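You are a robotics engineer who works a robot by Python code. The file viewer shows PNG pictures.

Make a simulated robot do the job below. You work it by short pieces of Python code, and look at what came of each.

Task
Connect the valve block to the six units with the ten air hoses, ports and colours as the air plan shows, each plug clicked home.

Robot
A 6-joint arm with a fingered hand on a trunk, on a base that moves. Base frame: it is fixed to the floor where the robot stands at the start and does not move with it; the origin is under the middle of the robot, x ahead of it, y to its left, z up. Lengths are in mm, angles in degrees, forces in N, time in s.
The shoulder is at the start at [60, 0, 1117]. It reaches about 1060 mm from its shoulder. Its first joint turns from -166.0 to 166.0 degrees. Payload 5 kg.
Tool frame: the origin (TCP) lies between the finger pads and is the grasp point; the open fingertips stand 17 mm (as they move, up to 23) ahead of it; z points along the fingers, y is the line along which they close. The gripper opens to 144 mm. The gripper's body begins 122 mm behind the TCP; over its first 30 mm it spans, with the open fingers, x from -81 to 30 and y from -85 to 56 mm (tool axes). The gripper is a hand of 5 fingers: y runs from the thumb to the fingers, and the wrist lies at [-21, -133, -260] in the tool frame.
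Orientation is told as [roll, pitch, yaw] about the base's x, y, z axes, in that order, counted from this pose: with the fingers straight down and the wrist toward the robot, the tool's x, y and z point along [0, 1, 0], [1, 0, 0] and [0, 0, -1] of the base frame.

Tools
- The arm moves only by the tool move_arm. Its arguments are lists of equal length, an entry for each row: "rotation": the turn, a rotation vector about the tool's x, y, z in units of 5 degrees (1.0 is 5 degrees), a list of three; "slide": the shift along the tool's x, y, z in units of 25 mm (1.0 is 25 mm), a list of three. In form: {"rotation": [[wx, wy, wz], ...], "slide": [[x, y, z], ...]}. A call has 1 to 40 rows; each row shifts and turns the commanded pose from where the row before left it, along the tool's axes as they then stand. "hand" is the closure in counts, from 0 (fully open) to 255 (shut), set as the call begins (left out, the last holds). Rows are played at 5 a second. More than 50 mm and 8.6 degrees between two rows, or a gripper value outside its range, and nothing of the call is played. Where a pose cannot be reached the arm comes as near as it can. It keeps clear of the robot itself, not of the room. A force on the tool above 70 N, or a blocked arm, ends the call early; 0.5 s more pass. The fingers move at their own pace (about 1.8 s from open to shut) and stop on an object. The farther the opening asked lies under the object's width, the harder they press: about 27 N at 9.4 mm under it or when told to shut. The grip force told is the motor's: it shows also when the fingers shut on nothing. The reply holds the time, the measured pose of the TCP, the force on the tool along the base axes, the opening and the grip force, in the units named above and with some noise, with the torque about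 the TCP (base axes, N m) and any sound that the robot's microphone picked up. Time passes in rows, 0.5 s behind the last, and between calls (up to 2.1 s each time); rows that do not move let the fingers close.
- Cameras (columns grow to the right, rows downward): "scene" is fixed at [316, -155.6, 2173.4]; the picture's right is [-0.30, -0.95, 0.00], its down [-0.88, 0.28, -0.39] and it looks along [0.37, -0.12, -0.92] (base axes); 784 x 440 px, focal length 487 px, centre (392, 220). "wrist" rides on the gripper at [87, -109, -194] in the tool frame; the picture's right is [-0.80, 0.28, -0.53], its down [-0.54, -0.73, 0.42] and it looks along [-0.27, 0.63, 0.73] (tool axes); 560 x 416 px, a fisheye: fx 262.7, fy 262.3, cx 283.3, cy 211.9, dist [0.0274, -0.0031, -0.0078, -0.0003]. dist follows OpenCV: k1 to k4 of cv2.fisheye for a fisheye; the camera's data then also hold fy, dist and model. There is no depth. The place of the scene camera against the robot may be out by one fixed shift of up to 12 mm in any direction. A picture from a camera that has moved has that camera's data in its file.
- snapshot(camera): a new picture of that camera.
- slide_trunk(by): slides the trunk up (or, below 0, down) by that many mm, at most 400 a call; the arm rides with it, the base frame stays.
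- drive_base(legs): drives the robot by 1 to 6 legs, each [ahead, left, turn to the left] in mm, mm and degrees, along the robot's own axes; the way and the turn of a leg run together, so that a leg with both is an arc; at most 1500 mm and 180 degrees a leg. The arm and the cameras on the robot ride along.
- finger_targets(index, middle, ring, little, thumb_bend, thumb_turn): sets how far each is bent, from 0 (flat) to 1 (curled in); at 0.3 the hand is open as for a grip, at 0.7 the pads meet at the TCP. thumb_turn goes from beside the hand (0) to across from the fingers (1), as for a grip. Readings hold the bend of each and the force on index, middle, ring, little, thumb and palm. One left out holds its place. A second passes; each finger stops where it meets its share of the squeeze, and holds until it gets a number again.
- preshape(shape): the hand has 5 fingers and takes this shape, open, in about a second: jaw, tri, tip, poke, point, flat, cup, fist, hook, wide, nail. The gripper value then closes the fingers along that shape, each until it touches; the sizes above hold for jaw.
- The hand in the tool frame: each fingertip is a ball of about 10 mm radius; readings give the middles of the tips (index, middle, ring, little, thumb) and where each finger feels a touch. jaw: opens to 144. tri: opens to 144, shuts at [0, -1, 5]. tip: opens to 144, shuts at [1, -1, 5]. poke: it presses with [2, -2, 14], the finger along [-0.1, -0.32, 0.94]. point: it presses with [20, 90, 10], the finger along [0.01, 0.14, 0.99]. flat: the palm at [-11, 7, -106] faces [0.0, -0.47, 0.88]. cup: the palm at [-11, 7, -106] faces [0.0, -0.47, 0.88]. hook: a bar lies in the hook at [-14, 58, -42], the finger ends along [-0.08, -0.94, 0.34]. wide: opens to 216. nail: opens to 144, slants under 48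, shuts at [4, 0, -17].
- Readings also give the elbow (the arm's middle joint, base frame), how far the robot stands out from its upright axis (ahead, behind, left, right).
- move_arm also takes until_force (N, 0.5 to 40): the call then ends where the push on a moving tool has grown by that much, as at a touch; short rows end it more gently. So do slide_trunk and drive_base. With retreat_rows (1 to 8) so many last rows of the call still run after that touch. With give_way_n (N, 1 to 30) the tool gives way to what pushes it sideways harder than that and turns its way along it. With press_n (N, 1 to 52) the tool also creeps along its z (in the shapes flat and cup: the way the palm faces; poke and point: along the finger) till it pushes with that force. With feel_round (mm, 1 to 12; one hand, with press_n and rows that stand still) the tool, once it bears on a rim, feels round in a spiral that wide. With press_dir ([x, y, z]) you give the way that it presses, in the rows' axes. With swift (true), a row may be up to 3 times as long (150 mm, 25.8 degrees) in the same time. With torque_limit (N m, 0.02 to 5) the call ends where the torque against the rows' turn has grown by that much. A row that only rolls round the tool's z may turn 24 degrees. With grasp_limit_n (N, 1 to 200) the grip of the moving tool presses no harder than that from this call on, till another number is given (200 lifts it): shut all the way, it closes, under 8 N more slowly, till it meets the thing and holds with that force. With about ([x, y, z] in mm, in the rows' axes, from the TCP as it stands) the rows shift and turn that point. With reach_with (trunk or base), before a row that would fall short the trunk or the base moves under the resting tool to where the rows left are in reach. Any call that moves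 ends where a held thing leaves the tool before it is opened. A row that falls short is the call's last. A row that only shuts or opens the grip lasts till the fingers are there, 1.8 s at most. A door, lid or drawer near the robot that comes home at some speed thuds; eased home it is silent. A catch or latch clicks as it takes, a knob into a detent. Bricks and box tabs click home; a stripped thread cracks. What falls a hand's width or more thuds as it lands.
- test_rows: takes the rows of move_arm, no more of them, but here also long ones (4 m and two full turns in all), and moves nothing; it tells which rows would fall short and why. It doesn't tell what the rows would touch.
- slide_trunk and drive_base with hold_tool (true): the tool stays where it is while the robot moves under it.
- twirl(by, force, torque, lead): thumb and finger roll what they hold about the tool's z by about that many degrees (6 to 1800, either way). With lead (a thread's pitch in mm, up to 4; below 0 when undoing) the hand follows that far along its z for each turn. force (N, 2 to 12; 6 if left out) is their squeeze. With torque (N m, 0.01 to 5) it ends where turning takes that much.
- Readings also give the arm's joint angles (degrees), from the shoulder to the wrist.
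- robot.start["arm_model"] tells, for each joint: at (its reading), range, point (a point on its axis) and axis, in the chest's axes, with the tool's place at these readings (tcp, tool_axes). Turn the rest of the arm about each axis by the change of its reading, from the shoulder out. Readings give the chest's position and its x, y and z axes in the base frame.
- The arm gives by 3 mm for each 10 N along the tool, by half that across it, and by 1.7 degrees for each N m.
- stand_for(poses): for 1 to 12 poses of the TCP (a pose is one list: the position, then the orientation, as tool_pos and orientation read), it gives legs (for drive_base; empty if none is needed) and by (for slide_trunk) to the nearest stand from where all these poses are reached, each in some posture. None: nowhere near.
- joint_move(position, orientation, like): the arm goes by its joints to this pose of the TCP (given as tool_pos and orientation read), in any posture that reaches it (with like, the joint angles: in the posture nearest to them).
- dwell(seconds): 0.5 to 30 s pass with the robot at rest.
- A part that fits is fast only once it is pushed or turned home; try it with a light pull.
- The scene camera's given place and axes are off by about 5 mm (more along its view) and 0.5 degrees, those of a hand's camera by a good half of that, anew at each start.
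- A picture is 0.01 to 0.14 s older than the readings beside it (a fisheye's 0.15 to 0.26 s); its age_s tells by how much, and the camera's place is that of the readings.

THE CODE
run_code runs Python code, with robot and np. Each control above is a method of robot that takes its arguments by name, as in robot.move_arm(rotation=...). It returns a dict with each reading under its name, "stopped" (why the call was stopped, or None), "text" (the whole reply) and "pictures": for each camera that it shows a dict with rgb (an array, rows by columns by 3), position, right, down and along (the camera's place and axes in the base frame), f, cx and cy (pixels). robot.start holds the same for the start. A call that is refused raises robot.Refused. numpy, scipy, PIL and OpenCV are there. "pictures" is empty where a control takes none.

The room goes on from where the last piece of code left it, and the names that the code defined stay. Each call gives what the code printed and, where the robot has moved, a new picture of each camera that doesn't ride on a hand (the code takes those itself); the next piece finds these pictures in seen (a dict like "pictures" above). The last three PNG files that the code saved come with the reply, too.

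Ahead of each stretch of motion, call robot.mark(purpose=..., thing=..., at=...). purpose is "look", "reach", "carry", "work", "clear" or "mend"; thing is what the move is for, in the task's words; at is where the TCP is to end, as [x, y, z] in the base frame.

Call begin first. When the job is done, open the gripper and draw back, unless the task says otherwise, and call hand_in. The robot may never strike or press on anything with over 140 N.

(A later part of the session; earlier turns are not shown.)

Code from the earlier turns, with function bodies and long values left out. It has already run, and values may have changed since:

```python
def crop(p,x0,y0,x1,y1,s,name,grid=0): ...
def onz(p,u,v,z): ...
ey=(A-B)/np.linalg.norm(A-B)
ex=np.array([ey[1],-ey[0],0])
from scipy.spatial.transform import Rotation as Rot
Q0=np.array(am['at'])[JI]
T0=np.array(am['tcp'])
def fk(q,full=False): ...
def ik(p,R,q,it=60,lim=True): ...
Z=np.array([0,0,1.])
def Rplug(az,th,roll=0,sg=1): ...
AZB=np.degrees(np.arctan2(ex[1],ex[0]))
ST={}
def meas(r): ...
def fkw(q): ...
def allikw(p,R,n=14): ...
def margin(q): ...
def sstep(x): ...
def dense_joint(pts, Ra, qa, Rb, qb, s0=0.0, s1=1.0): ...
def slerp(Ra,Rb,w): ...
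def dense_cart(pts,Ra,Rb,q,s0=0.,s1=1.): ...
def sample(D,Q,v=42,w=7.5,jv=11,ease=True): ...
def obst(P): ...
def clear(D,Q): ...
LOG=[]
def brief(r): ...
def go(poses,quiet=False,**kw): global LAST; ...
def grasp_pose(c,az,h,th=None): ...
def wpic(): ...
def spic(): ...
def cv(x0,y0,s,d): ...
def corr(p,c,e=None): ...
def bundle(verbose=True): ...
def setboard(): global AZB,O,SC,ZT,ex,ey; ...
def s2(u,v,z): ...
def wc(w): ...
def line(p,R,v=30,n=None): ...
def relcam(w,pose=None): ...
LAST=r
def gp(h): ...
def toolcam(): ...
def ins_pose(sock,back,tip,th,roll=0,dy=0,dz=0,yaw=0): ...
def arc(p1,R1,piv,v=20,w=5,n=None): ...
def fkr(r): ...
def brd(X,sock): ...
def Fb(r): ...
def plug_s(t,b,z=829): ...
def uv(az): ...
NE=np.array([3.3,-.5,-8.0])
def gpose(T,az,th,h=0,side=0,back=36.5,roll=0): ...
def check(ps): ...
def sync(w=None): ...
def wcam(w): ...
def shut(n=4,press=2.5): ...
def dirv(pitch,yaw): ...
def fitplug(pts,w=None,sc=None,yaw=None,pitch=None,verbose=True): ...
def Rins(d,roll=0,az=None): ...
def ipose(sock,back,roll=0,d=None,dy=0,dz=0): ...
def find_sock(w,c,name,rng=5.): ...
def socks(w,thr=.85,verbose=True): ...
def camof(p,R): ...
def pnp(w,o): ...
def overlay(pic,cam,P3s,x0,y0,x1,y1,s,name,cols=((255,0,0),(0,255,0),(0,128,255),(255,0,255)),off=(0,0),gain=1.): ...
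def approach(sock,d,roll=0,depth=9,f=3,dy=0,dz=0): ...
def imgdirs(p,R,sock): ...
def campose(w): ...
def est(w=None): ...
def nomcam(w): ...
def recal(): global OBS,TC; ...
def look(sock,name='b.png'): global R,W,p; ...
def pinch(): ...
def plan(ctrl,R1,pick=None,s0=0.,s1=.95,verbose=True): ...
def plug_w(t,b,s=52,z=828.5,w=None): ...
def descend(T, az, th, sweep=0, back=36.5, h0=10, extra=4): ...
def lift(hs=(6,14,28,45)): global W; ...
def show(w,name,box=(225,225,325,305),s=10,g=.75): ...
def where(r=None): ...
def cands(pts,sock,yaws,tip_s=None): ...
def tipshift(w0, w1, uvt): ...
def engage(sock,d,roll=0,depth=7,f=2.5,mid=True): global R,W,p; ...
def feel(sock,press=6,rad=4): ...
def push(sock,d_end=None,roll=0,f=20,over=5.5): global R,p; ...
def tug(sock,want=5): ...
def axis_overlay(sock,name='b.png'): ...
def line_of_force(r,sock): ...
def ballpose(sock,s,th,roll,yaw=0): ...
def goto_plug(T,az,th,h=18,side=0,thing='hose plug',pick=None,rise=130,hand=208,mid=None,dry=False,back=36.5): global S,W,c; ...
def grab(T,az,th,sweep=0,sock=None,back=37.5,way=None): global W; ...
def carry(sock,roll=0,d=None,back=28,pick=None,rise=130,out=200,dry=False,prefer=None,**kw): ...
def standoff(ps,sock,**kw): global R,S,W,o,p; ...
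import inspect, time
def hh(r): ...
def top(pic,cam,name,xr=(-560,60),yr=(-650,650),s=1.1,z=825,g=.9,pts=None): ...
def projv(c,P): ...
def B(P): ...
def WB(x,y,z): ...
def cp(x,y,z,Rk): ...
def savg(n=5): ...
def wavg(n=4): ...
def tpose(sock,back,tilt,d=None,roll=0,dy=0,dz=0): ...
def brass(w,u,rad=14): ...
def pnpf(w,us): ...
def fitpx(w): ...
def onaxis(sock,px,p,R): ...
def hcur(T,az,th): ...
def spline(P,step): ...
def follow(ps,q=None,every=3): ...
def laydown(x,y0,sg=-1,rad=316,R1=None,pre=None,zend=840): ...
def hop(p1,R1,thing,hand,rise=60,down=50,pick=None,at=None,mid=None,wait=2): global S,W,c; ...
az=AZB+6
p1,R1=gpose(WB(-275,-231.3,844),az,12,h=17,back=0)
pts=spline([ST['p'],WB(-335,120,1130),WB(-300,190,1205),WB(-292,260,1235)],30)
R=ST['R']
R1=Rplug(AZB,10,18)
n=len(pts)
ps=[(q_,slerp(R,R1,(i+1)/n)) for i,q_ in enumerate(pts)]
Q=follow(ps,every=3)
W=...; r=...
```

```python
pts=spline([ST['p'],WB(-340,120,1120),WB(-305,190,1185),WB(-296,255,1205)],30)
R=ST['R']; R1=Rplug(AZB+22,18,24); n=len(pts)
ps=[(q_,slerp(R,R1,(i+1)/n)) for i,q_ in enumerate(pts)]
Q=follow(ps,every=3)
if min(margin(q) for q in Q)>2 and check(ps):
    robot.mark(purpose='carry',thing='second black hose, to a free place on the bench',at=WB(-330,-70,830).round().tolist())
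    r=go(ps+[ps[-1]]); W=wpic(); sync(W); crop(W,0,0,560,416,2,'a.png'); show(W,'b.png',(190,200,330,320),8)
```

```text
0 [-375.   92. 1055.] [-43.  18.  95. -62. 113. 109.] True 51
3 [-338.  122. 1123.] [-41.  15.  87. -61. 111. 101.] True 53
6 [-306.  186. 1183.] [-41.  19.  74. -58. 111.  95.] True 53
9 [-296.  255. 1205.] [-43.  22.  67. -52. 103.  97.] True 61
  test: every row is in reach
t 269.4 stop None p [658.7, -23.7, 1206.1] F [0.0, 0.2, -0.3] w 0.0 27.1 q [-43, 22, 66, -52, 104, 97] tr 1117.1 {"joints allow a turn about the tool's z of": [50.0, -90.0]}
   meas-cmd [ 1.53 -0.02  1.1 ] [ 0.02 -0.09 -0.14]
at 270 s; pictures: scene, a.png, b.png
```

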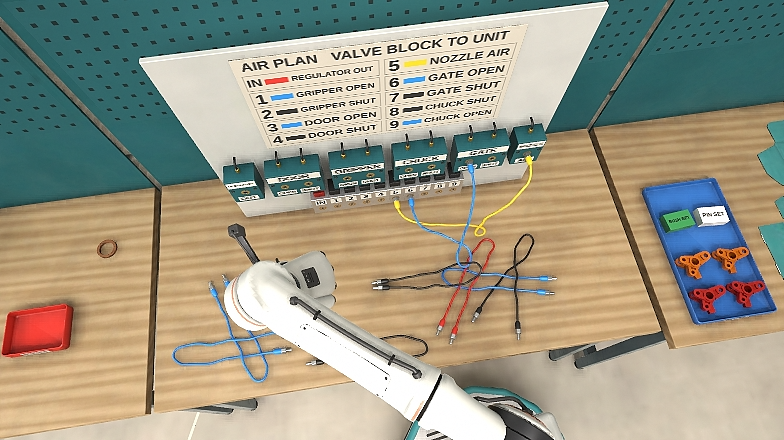

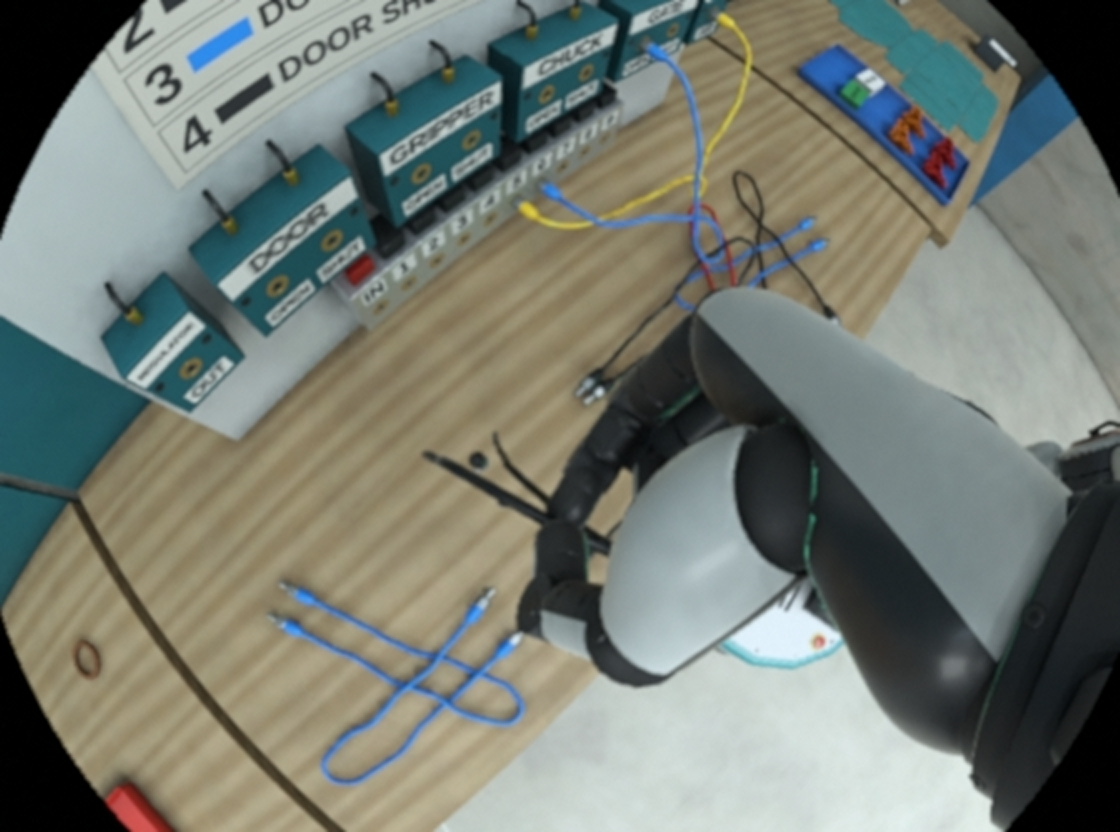

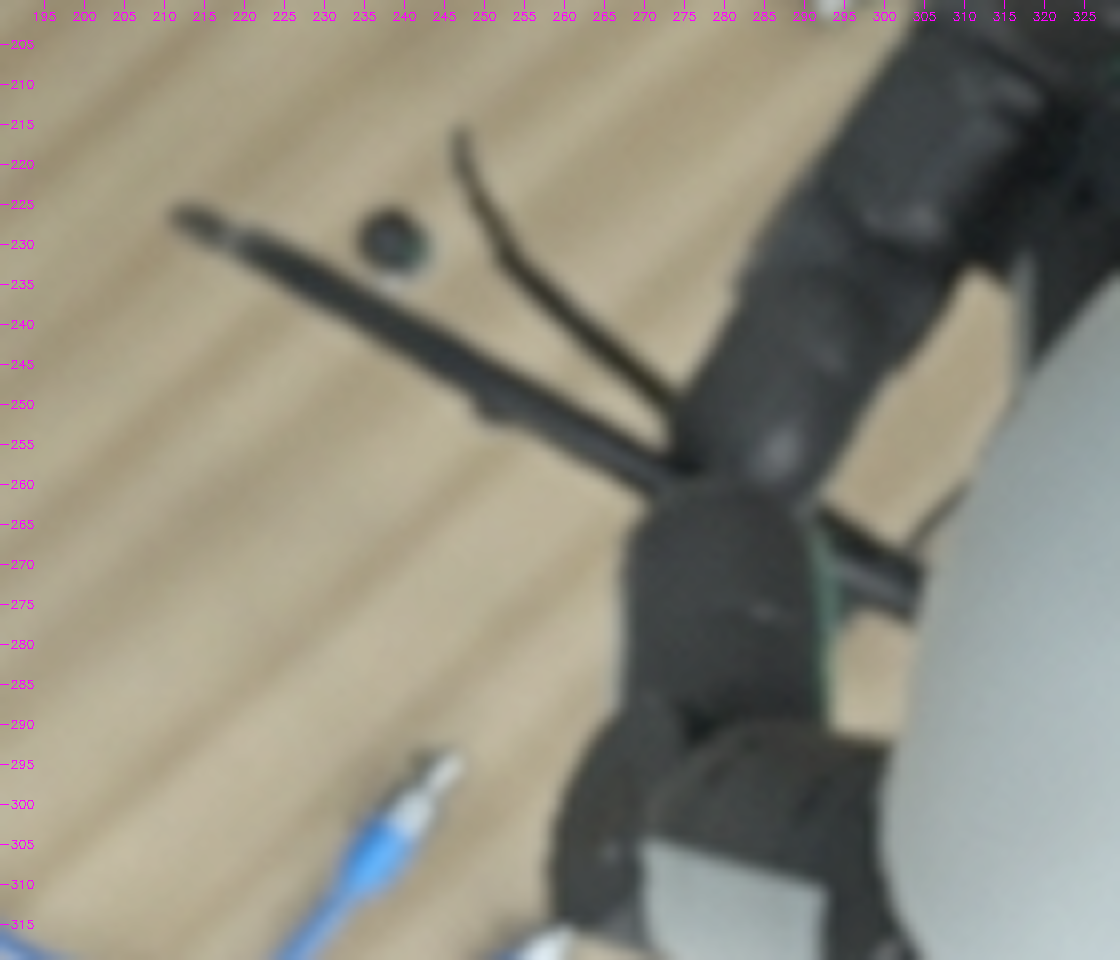

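```python
c=wcam(W)
for u in ((238.3,230),(251.5,250),(212,226),(247,216)): print(u,[B(onz(c,*u,z)).round() for z in (860,900,950,1050,1130)])
print(B(ST['p']+ST['R']@NE),B(c['position']))
W=wpic(); show(W,'b.png',(190,200,330,320),8)
```

```text
(238.3, 230) [array([-194.,  226.,  860.]), array([-200.,  230.,  900.]), array([-207.,  234.,  950.]), array([-222.,  242., 1050.]), array([-234.,  249., 1130.])]
(251.5, 250) [array([-246.,  237.,  860.]), array([-249.,  240.,  900.]), array([-252.,  243.,  950.]), array([-258.,  250., 1050.]), array([-262.,  255., 1130.])]
(212, 226) [array([-145.,  262.,  860.]), array([-155.,  263.,  900.]), array([-166.,  264.,  950.]), array([-189.,  267., 1050.]), array([-208.,  269., 1130.])]
(247, 216) [array([-185.,  190.,  860.]), array([-191.,  196.,  900.]), array([-200.,  203.,  950.]), array([-216.,  218., 1050.]), array([-229.,  230., 1130.])]
[-292.22  252.3  1213.82] [-280.67  275.92 1442.74]
at 273 s; pictures: b.png
```

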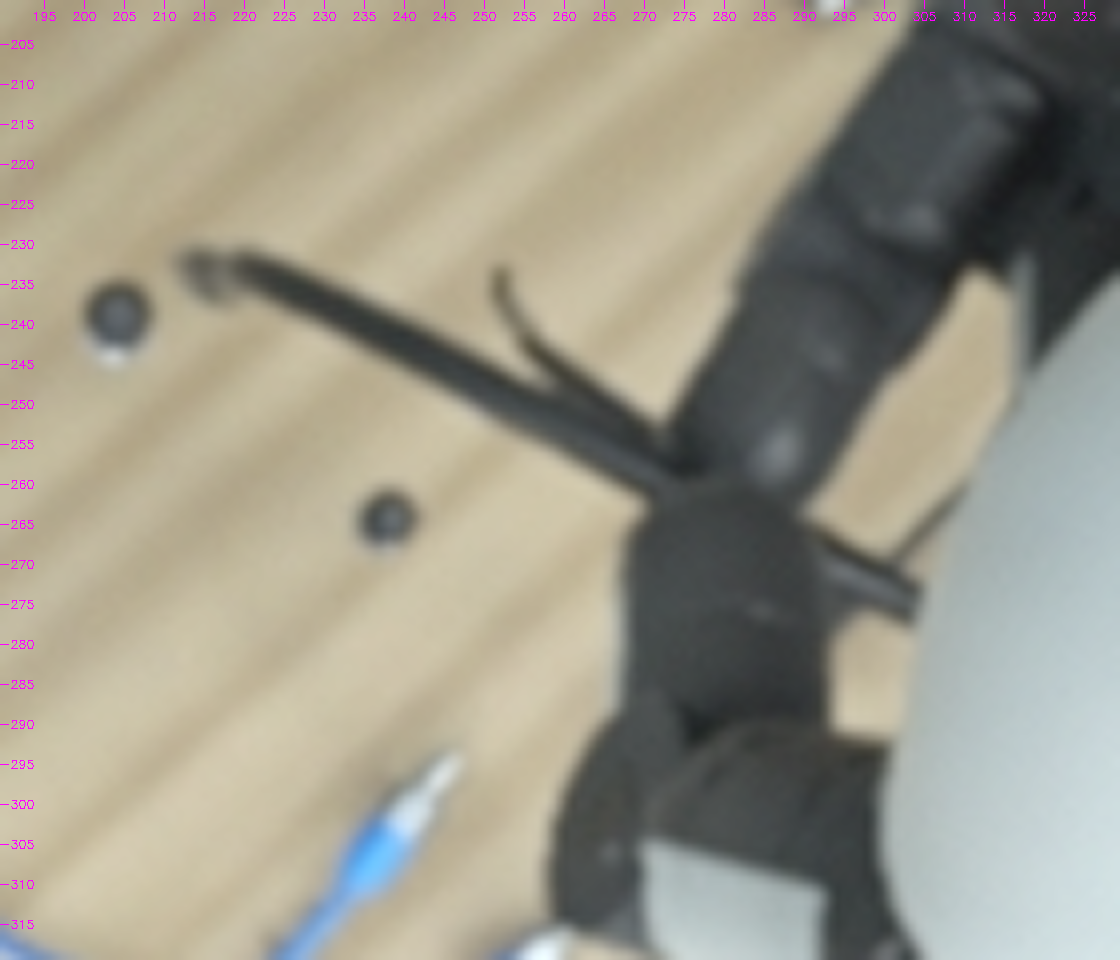

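```python
R0=ST['R']; R1=Rplug(AZB+55,10); y0=283; rad=345
P=[ST['p']+R0@NE,WB(-325,268,1200),WB(-345,268,1165)]+[WB(x_,y0-rad*np.sin(a),822+rad*np.cos(a)) for x_,a in zip((-345,-338,-328,-320),np.radians([19,36,54,73]))]+[WB(-318,y0-rad,842)]
pts=spline(P,30); n=len(pts); ps=[]
for i,q_ in enumerate(pts):
    Rk=slerp(R0,R1,(i+1)/n); ps.append((q_-Rk@NE,Rk))
Q=follow(ps,every=4)
if min(margin(q) for q in Q)>2 and check(ps):
    r=go(ps); W=wpic(); sync(W); crop(W,0,0,560,416,2,'a.png'); S=spic(); top(S,SC,'b.png',(-490,0),(-300,450),1.8)
```

```text
0 [-312.  264. 1201.] [-46.  14.  80. -49.  72.  32.] True 67
4 [-352.  232. 1141.] [-48.   7.  97. -51.  62.  36.] True 50
8 [-341.   98. 1106.] [-37.  -6. 117. -46.  47.  25.] True 30
12 [-329.    0. 1012.] [-25.  -9. 134. -48.  25.  24.] True 13
16 [-321.  -51.  902.] [ -17.    3.  142. -121.   12.   92.] True 5
19 [-319.  -64.  834.] [ -16.   14.  143. -162.   23.  121.] True 2
at 273 s; pictures: none, as the robot has not moved
```

```python
for yw,th,ro in ((35,5,0),(40,0,0),(45,0,10),(50,-5,10),(55,-8,15),(40,5,15),(30,5,0)):
    R1=Rplug(AZB+yw,th,ro); ps=[]
    for i,q_ in enumerate(pts):
        Rk=slerp(R0,R1,(i+1)/n); ps.append((q_-Rk@NE,Rk))
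    Q=follow(ps,every=0); print(yw,th,ro,Q[-1].round(),round(min(margin(q) for q in Q)),np.abs(np.array(Q)[:,4]).min().round())
```

```text
35 5 0 [ -24.   18.  135. -102.   30.   80.] 12 28.0
40 0 0 [-23.  18. 133. -92.  27.  65.] 14 27.0
45 0 10 [-15.  17. 132. -62.  12.  35.] 15 12.0
50 -5 10 [-16.  18. 129. -43.  16.   7.] 17 16.0
55 -8 15 [-13.  19. 125. -14.  20. -30.] 21 20.0
40 5 15 [-12.  16. 134. -65.   6.  47.] 13 6.0
30 5 0 [-25.  19. 134. -96.  33.  78.] 13 32.0
at 273 s; pictures: none, as the robot has not moved
```

```python
R1=Rplug(AZB+38,3,0); P[-1]=WB(-324,y0-rad,842); P[-2][:]=WB(-326,y0-rad*np.sin(np.radians(73)),822+rad*np.cos(np.radians(73)))
pts=spline(P,30); n=len(pts); ps=[]
for i,q_ in enumerate(pts):
    Rk=slerp(R0,R1,(i+1)/n); ps.append((q_-Rk@NE,Rk))
Q=follow(ps,every=5)
if min(margin(q) for q in Q)>2 and check(ps):
    r=go(ps); W=wpic(); sync(W); crop(W,0,0,560,416,2,'a.png'); S=spic(); top(S,SC,'b.png',(-490,0),(-300,450),1.8)
```

```text
0 [-312.  264. 1201.] [-46.  15.  79. -50.  73.  32.] True 68
5 [-349.  195. 1141.] [-46.   6.  98. -51.  66.  32.] True 49
10 [-336.   46. 1062.] [-33.  -4. 120. -49.  50.  27.] True 27
15 [-328.  -44.  929.] [-24.   3. 134. -67.  30.  45.] True 13
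19 [-326.  -64.  834.] [ -24.   17.  136. -100.   28.   76.] True 11
  test: every row is in reach
t 280.3 stop None p [578.3, -336.8, 833.8] F [0.4, 0.7, 0.2] w 0.0 26.3 q [-27, 21, 130, -75, 50, 127] tr 1117.1 {"joints allow a turn about the tool's z of": [140.0, -60.0]}
   meas-cmd [-1.54 -2.02 -0.04] [-0.05  0.09  0.4 ]
at 280 s; pictures: scene, a.png, b.png
```

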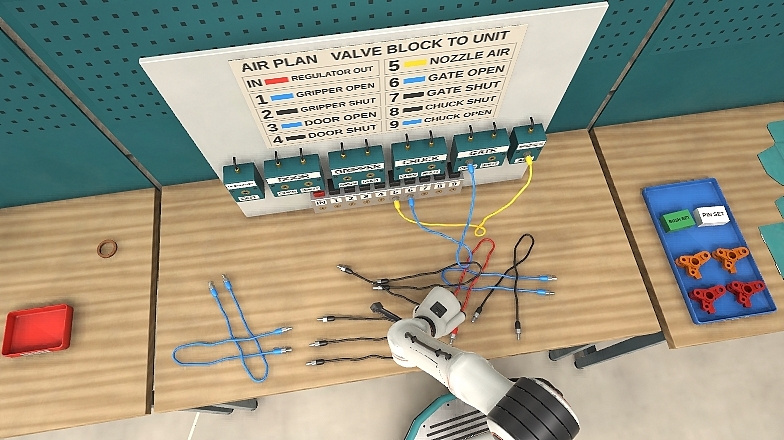

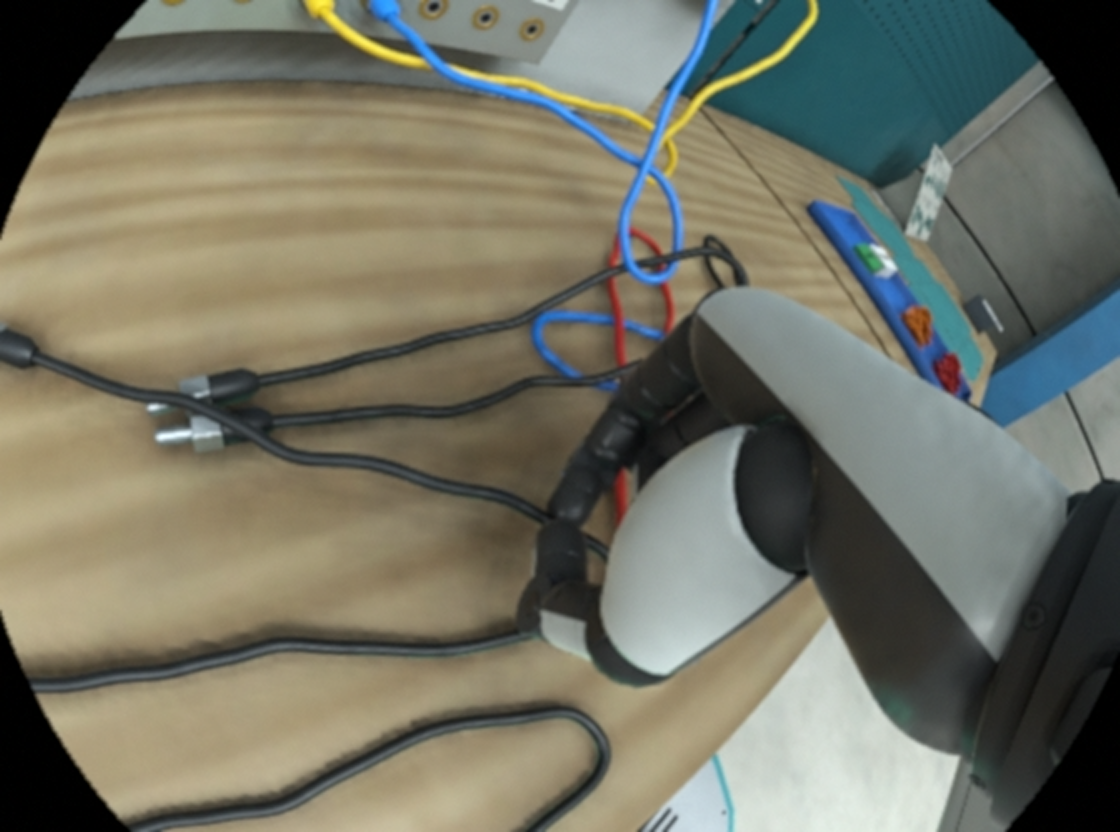

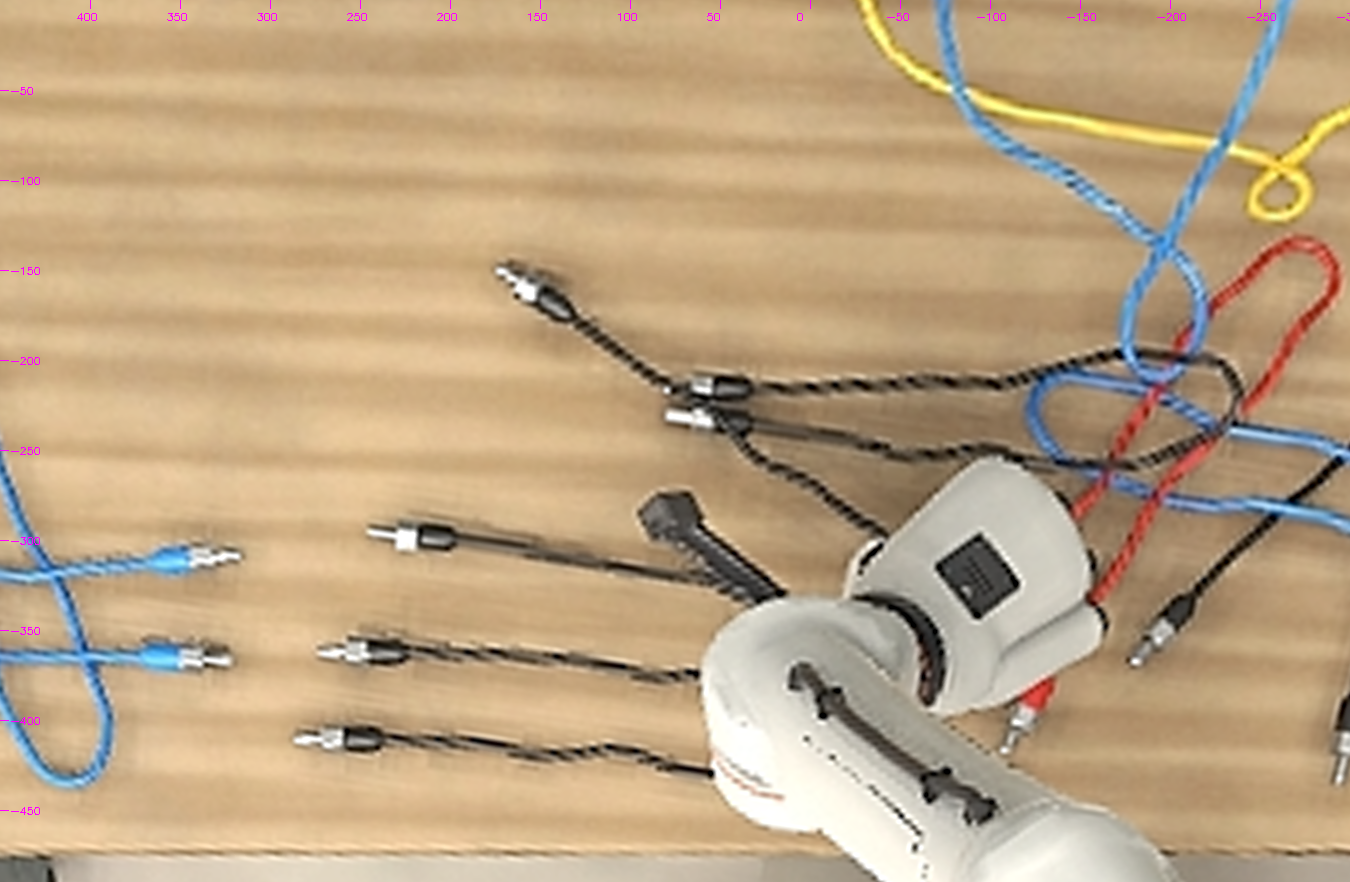

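```python
import types
used={}
for k,f in list(globals().items()):
    if isinstance(f,types.FunctionType) and f.__globals__ is globals():
        def names(co):
            s=set(co.co_names)
            for x in co.co_consts:
                if isinstance(x,types.CodeType): s|=names(x)
            return s
        for nme in names(f.__code__):
            if nme in globals() and not callable(globals()[nme]) and not isinstance(globals()[nme],types.ModuleType): used.setdefault(nme,[]).append(k)
for k,v in used.items(): print(k,v)
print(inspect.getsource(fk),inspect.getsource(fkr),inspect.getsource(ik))
```

```text
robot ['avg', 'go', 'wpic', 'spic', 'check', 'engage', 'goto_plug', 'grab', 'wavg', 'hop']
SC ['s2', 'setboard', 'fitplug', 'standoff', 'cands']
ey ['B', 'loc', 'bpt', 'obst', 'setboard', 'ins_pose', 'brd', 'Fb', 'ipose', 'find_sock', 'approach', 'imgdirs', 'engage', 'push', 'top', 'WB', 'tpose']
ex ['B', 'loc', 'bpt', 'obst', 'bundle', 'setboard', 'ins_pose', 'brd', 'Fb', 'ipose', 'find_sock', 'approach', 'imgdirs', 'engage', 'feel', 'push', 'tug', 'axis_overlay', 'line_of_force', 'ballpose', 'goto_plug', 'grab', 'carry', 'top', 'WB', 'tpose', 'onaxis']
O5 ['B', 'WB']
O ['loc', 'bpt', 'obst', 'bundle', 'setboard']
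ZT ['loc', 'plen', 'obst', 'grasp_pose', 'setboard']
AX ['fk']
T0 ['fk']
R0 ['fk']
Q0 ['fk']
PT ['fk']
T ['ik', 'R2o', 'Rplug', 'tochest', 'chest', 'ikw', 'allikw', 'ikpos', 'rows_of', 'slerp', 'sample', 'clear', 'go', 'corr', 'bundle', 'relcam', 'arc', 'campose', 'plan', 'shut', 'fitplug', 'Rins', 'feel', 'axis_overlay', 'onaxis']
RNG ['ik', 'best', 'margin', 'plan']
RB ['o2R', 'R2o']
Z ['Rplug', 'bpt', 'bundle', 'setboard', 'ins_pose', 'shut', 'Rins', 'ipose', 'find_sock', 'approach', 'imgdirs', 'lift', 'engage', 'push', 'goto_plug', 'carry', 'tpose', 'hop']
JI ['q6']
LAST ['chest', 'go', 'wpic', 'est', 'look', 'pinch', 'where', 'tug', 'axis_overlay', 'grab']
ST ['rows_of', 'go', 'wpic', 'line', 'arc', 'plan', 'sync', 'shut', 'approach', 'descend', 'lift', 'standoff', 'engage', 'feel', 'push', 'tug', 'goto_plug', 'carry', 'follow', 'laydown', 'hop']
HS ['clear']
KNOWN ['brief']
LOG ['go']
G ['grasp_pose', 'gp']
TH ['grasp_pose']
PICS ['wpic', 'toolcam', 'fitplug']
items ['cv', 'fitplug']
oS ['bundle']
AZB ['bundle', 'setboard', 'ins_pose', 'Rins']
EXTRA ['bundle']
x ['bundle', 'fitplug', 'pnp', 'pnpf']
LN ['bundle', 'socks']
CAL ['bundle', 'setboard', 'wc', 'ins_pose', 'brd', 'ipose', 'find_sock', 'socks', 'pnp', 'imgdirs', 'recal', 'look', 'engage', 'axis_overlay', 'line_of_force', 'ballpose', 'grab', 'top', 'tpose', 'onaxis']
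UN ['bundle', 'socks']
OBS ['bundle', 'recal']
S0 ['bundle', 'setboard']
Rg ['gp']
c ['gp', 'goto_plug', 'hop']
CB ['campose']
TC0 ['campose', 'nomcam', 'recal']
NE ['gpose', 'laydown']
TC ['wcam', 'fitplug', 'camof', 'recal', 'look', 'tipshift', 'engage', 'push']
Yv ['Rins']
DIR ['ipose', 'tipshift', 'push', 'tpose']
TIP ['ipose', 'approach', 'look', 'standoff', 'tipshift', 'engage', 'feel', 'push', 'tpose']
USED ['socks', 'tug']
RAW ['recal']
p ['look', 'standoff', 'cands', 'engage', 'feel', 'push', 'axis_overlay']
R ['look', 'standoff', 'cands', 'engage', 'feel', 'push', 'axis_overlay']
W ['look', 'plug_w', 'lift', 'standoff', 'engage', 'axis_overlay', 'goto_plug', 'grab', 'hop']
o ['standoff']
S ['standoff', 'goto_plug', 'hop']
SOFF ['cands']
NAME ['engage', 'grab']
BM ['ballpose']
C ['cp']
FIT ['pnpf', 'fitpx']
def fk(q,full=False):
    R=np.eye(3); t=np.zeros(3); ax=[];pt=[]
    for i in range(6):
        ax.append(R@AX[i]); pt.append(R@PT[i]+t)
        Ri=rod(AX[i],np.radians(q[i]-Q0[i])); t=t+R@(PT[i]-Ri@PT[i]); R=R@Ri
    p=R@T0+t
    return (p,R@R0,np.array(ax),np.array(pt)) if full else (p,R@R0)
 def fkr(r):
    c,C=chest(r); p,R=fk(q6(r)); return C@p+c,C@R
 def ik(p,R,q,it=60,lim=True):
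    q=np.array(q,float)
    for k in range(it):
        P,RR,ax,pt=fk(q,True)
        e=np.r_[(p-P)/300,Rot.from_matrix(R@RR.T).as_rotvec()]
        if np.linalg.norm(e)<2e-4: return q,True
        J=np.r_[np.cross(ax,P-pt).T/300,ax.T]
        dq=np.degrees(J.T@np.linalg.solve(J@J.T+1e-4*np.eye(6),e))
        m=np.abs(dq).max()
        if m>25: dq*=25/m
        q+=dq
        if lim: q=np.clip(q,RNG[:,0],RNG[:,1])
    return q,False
at 280 s; pictures: none, as the robot has not moved
```

```python
am=robot.start['arm_model']; A_=np.array(am['tool_axes'],float)
for cand in (A_,A_.T):
    R0=Rot.from_matrix(cand).as_matrix()
    e_=[np.degrees(Rot.from_matrix(fkr(r_)[1]@meas(r_)[1].T).magnitude()) for r_ in (LOG[20],LOG[60],LOG[-1])]; print(np.round(e_,2))
    if max(e_)<2: break
_R0=R0.copy(); _T0=T0.copy(); _Q0=np.array(Q0).copy()
exec(inspect.getsource(fk).replace('R0','_R0').replace('T0','_T0').replace('Q0','_Q0'))
sync(W); print(B(ST['p']),fkr(LAST)[0]-meas(LAST)[0])
W=wavg(); show(W,'a.png',(0,150,300,380),4.5)
```

```text
[0.28 0.07 0.19]
[-326.66  -66.24  834.09] [ 1.02 -0.21  0.09]
at 280 s; pictures: a.png
```

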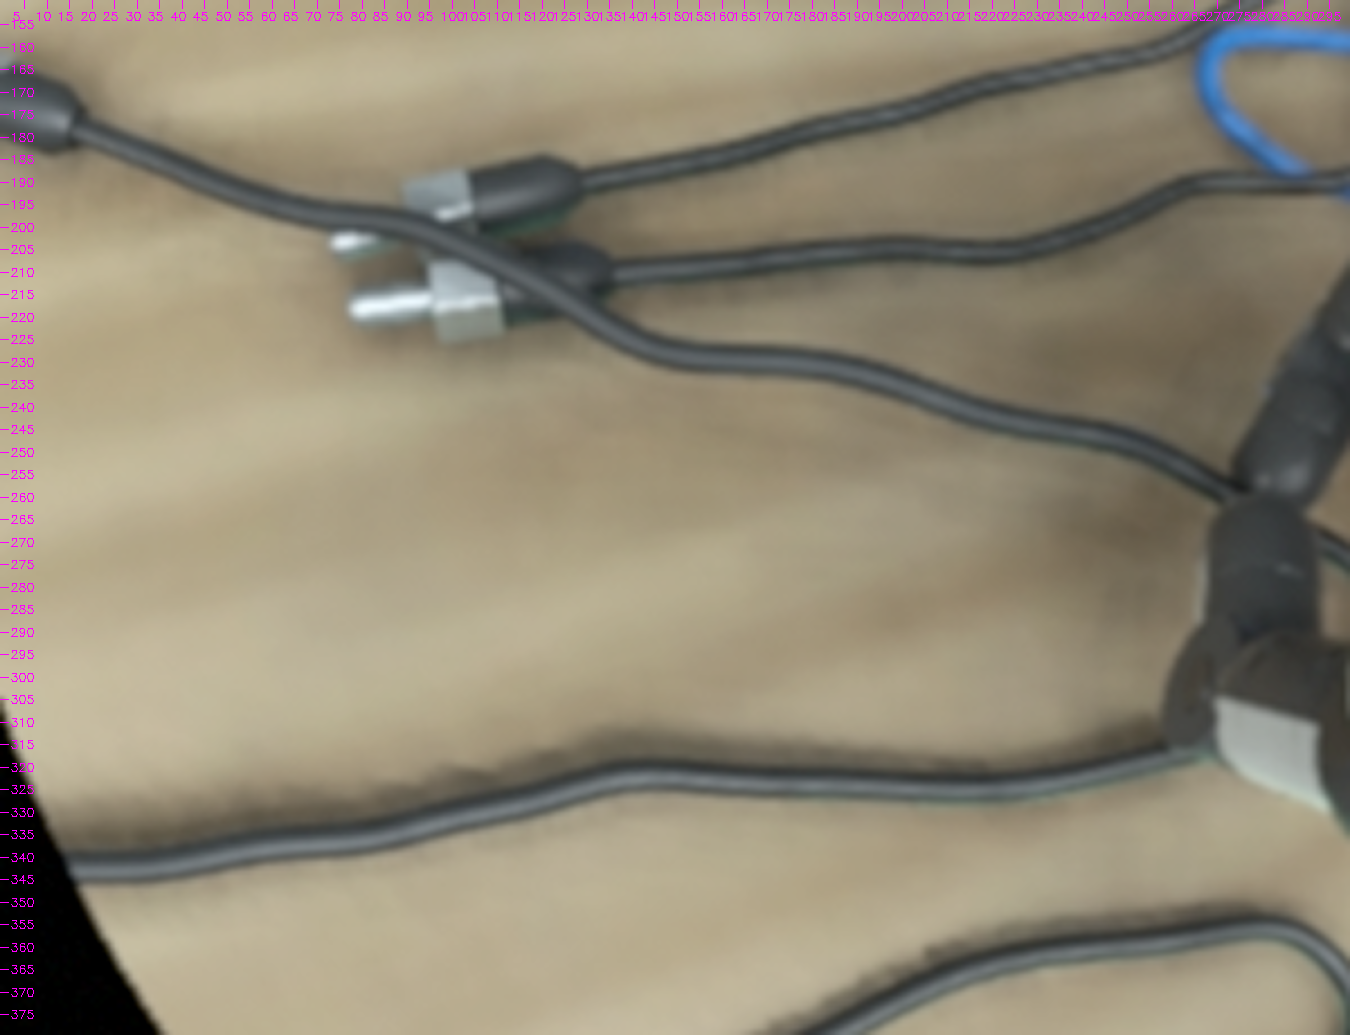

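```python
def track(P,Rb,step=20,piv=None,ease=lambda u:u):
    piv=NE if piv is None else piv; Ra=ST['R']; pts=spline([ST['p']+Ra@piv]+P,step); n=len(pts); out=[]
    for i,q_ in enumerate(pts):
        Rk=slerp(Ra,Rb,ease((i+1)/n)); out.append((q_-Rk@piv,Rk))
    return out
ps=track([WB(-330,-45,880),WB(-326,-5,888),WB(-316,14,862),WB(-314,16,836)],Rplug(AZB+90,8),15,ease=lambda u:min(1,u*1.2))
Q=follow(ps,every=2)
if min(margin(q) for q in Q)>2 and check(ps):
    robot.mark(purpose='mend',thing='second black hose, off the other plugs',at=ps[-1][0].round().tolist())
    r=go(ps); W=wpic(); sync(W); crop(W,0,0,560,416,2,'a.png'); S=spic(); top(S,SC,'b.png',(-490,0),(-300,450),1.8)
```

```text
0 [-328.  -63.  845.] [-26.  18. 133. -78.  46. 126.] True 14
2 [-331.  -50.  869.] [-25.  11. 137. -82.  38. 122.] True 10
4 [-329.  -19.  882.] [-25.   8. 138. -86.  30. 119.] True 9
6 [-319.    7.  866.] [ -23.   12.  138. -104.   21.  131.] True 9
8 [-314.   14.  838.] [ -20.   17.  137. -138.   17.  158.] True 10
9 [-314.   14.  828.] [ -20.   19.  137. -143.   18.  162.] True 10
  test: every row is in reach
t 282.9 stop None p [604.4, -259.4, 828.2] F [0.3, 0.1, -0.1] w 0.0 27.4 q [-20, 19, 137, -142, 18, 161] tr 1117.9 {"joints allow a turn about the tool's z of": [0.0, 0.0]}
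   meas-cmd [0.58 0.11 0.58] [ 0.   0.  -0.1]
at 283 s; pictures: scene, a.png, b.png
```

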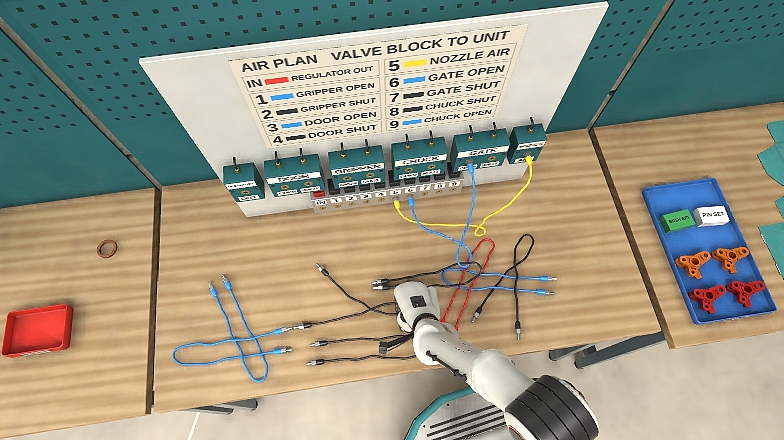

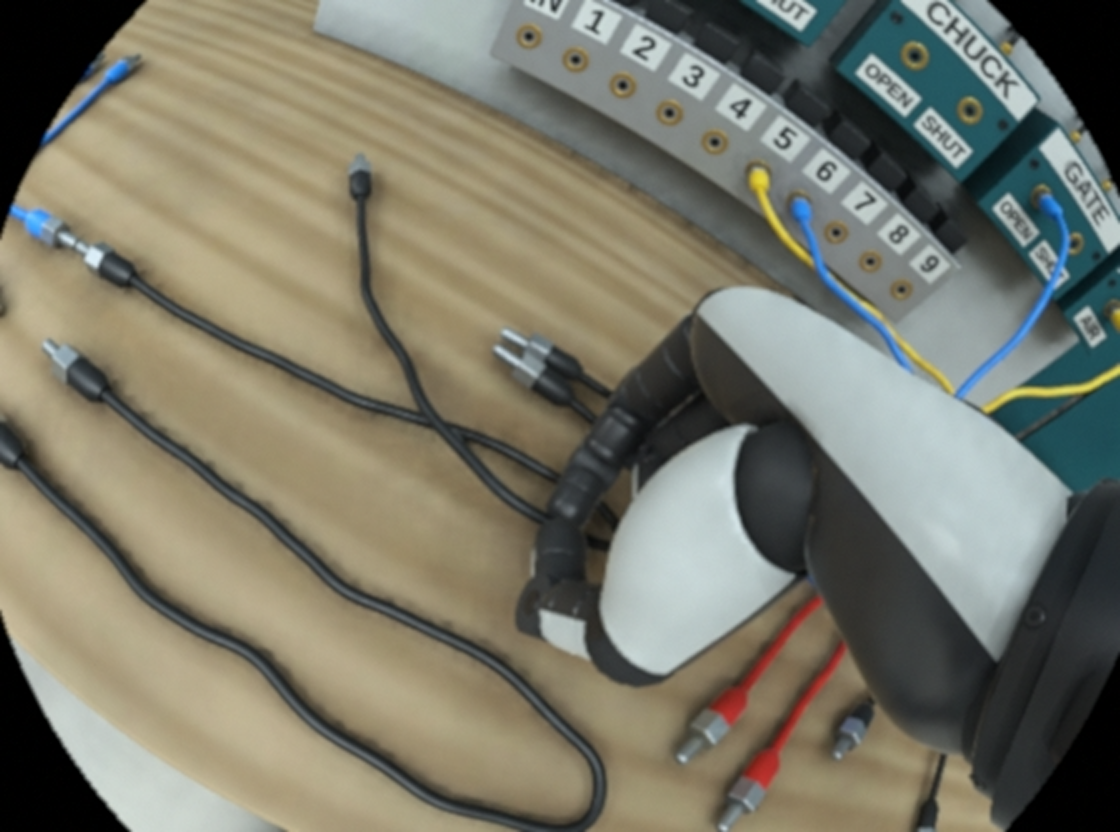

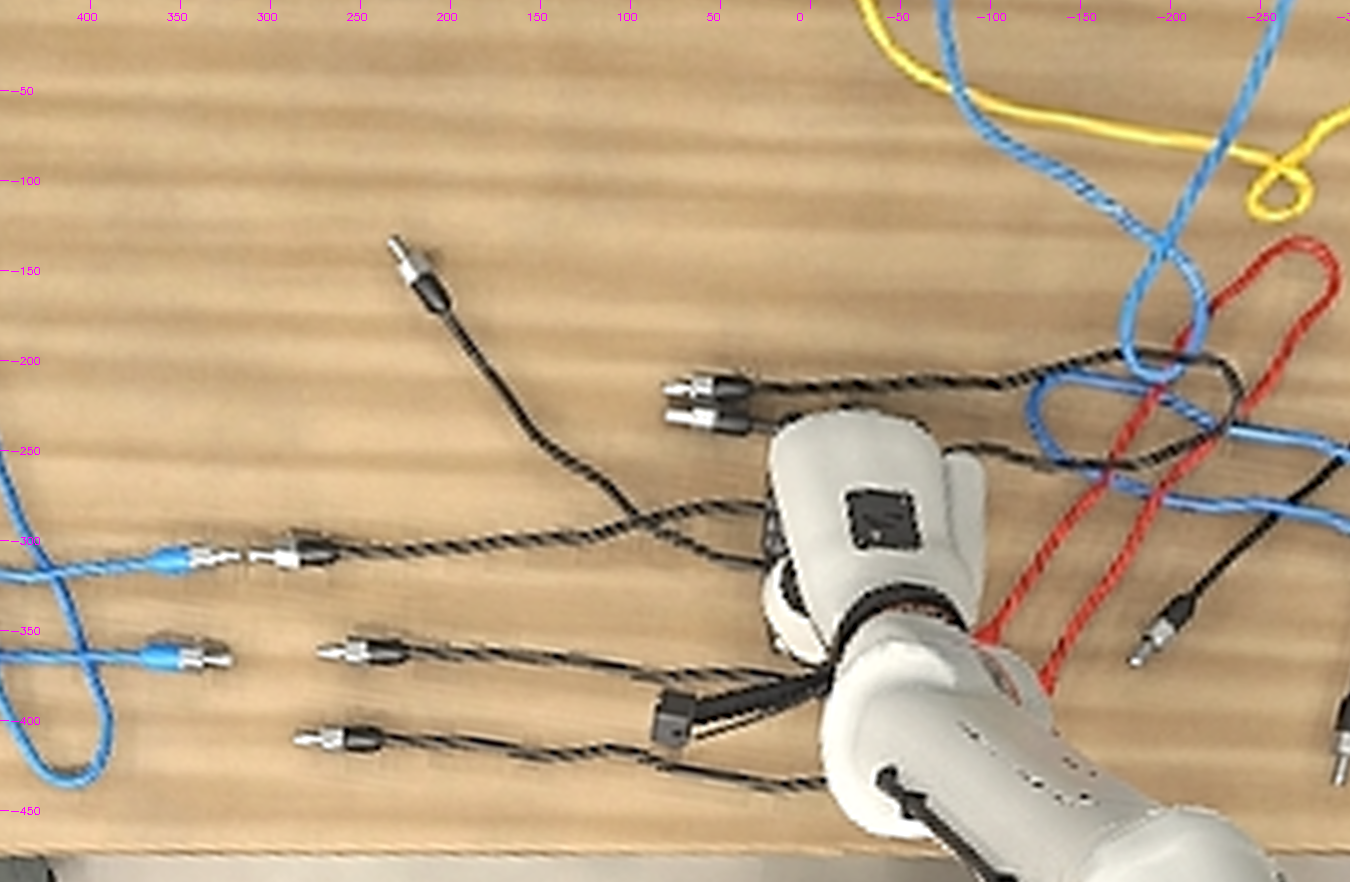

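```python
W=wavg(); S=savg(); c=wcam(W)
top(W,c,'a.png',(-260,-180),(-20,110),10,z=828.5); top(S,SC,'b.png',(-260,-180),(-20,110),10,z=828.5); show(W,'c.png',(235,150,315,220),13)
```

```text
at 283 s; pictures: a.png, b.png, c.png
```

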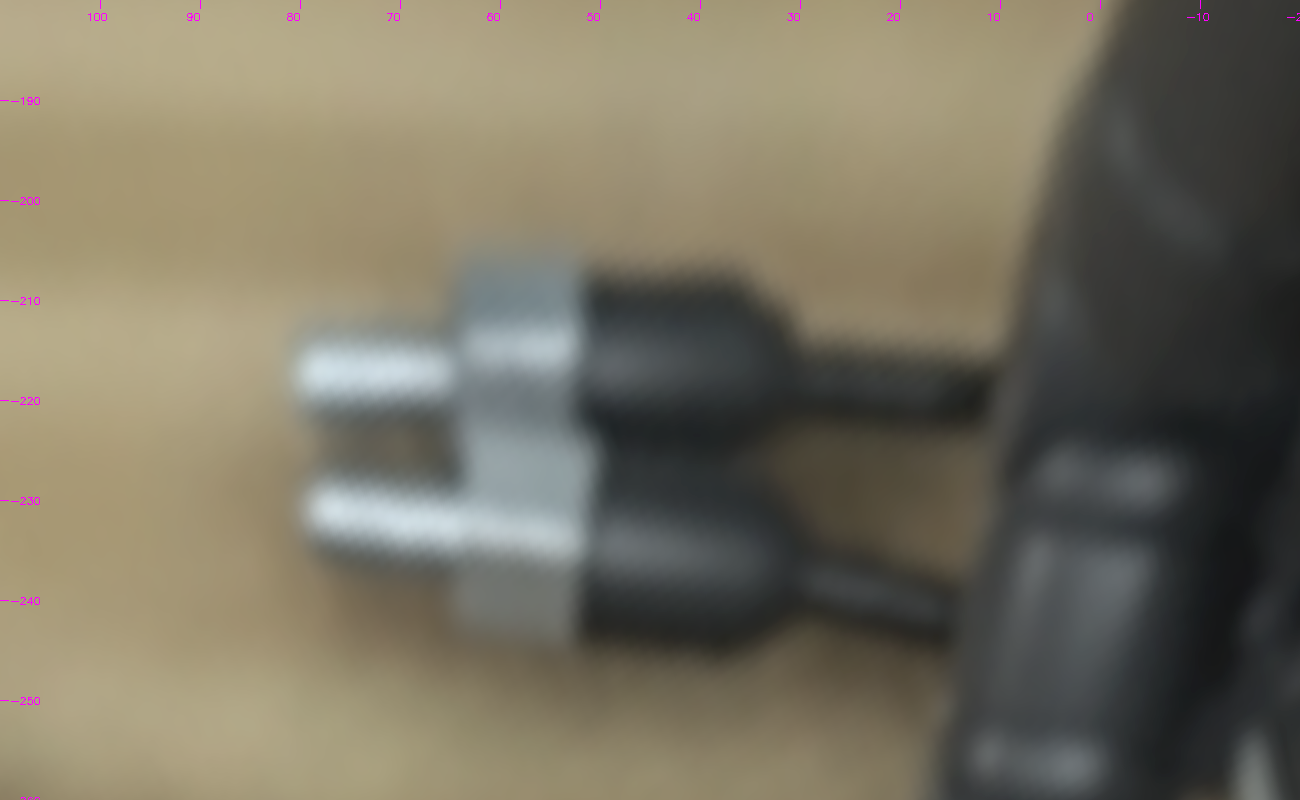

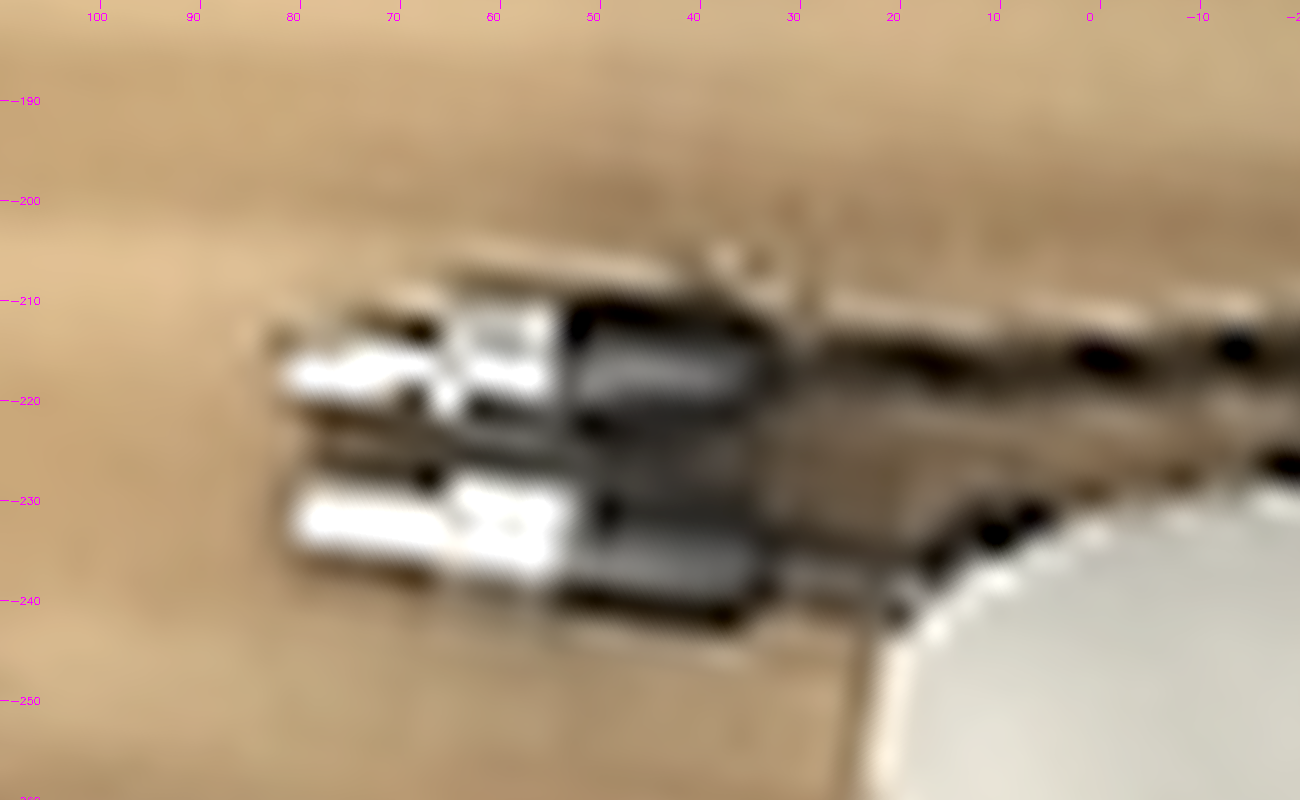

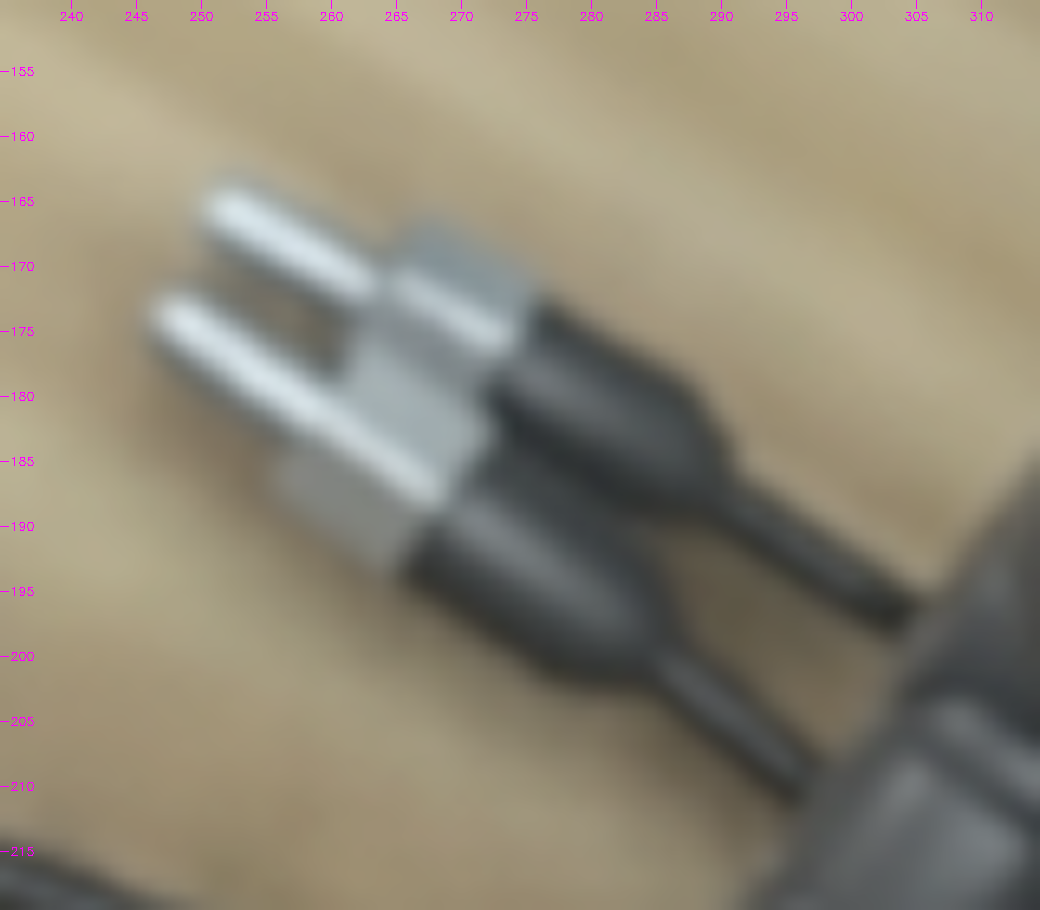

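```python
T=WB(-216.7,80.5,828.5); az=AZB+90
p1,R1=gpose(T,az,26,h=20,side=7,back=36,roll=10)
print([q.round() for q in allikw(p1,R1,20)], [q.round() for q in allikw(*ipose('L7',-16,26,dirv(15,0)),20)])
pl=plan([ST['p']+Z*50,p1+Z*50,p1+Z*20,p1],R1,s0=.05,s1=.88)
```

```text
[array([ -7.,  31., 116.,  88.,  15., -66.]), array([ -7.,  31., 116., -84., -15., 121.])] [array([ -3.,  46.,  75., -34.,  60., 104.]), array([ -3.,  46.,  75., 178., -60., -44.])]
  end [ -7.  31. 116.  88.  15. -66.] rows 23 clear (23, 198, 8) margin 10 turn 34 of 21 max tilt 28
  end [ -7.  31. 116. -84. -15. 121.] rows 8 clear (23, 198, 8) margin 10 turn 21 of 21 max tilt 28
at 283 s; pictures: none, as the robot has not moved
```

```python
def sweepposes(T,az,th,way,back=36,arm=170):
    out=[]
    for h,s,ro in way:
        a=np.degrees(np.arctan2(s-np.sign(s)*min(abs(s),7),arm)); c_=T-uv(az)*back+uv(az-90)*s-uv(az)*(arm*(1-np.cos(np.radians(a))))*.6
        out.append(gpose(c_,az-a,th,h,0,0,ro))
    return out
way=[(20,7,10),(12,7,10),(6.5,7,10),(6.5,14,10),(6.3,24,10),(5.8,34,9),(4.5,43,6),(2.5,50,2),(1.5,52,0)]
for q_ in ([-7,31,116,-84,-15,121],[-7,31,116,88,15,-66]):
    Q=follow(sweepposes(T,az,26,way),np.array(q_,float),1)
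```

```text
0 [-211.   45.  837.] [ -7.  31. 116. -84. -15. 121.] True 31
1 [-211.   45.  829.] [ -7.  32. 116. -80. -15. 117.] True 31
2 [-211.   45.  823.] [ -7.  32. 116. -78. -15. 115.] True 31
3 [-204.   45.  823.] [ -7.  33. 115. -76. -13. 114.] True 32
4 [-194.   45.  823.] [ -8.  33. 115. -72. -11. 113.] True 32
5 [-183.   44.  822.] [ -8.  33. 114. -56.  -8.  98.] True 33
6 [-174.   43.  821.] [-10.  34. 115. -15. -10.  61.] True 32
7 [-166.   42.  819.] [-11.  34. 117.  10. -16.  40.] True 30
8 [-164.   41.  818.] [-12.  35. 118.  16. -19.  37.] True 29
0 [-211.   45.  837.] [ -7.  31. 116.  88.  15. -66.] True 31
1 [-211.   45.  829.] [ -7.  32. 116.  92.  15. -70.] True 31
2 [-211.   45.  823.] [ -7.  32. 116.  95.  15. -73.] True 31
3 [-204.   45.  823.] [ -7.  33. 115.  98.  13. -73.] True 32
4 [-194.   45.  823.] [ -8.  33. 115. 103.  11. -73.] True 32
5 [-183.   44.  822.] [ -8.  33. 114. 120.   8. -86.] True 33
6 [-174.   43.  821.] [ -10.   34.  115.  160.   10. -124.] True 4
7 [-166.   42.  819.] [ -11.   34.  117.  182.   16. -148.] True -18
8 [-164.   41.  818.] [ -12.   35.  118.  186.   19. -153.] True -22
at 283 s; pictures: none, as the robot has not moved
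```

```python
for th,ro,arm in ((26,6,170),(26,6,260),(30,6,170),(30,8,220),(26,4,170)):
    way=[(20,7,ro),(12,7,ro),(7.5,7,ro),(7.5,14,ro),(7.3,24,ro),(7,34,ro),(5.5,43,ro*.7),(3,50,ro*.3),(1.5,52,0)]
    Q=follow(sweepposes(T,az,th,way,arm=arm),np.array([-7,31,116,-84,-15,121.]),0); print(th,ro,arm,[(int(q[3]),int(q[4])) for q in Q])
```

```text
26 6 170 [(-57, -15), (-53, -15), (-51, -16), (-47, -14), (-38, -12), (-28, -10), (-5, -12), (10, -15), (15, -19)]
26 6 260 [(-57, -15), (-53, -15), (-51, -16), (-49, -14), (-46, -13), (-42, -11), (-24, -12), (-8, -15), (-1, -18)]
30 6 170 [(-54, -20), (-51, -21), (-50, -21), (-46, -20), (-39, -18), (-31, -16), (-15, -17), (0, -20), (5, -23)]
30 8 220 [(-64, -19), (-61, -20), (-59, -20), (-57, -19), (-53, -17), (-49, -15), (-31, -16), (-13, -19), (-4, -23)]
26 4 170 [(-45, -16), (-42, -17), (-40, -17), (-35, -16), (-26, -14), (-15, -13), (0, -14), (11, -16), (15, -19)]
at 283 s; pictures: none, as the robot has not moved
```

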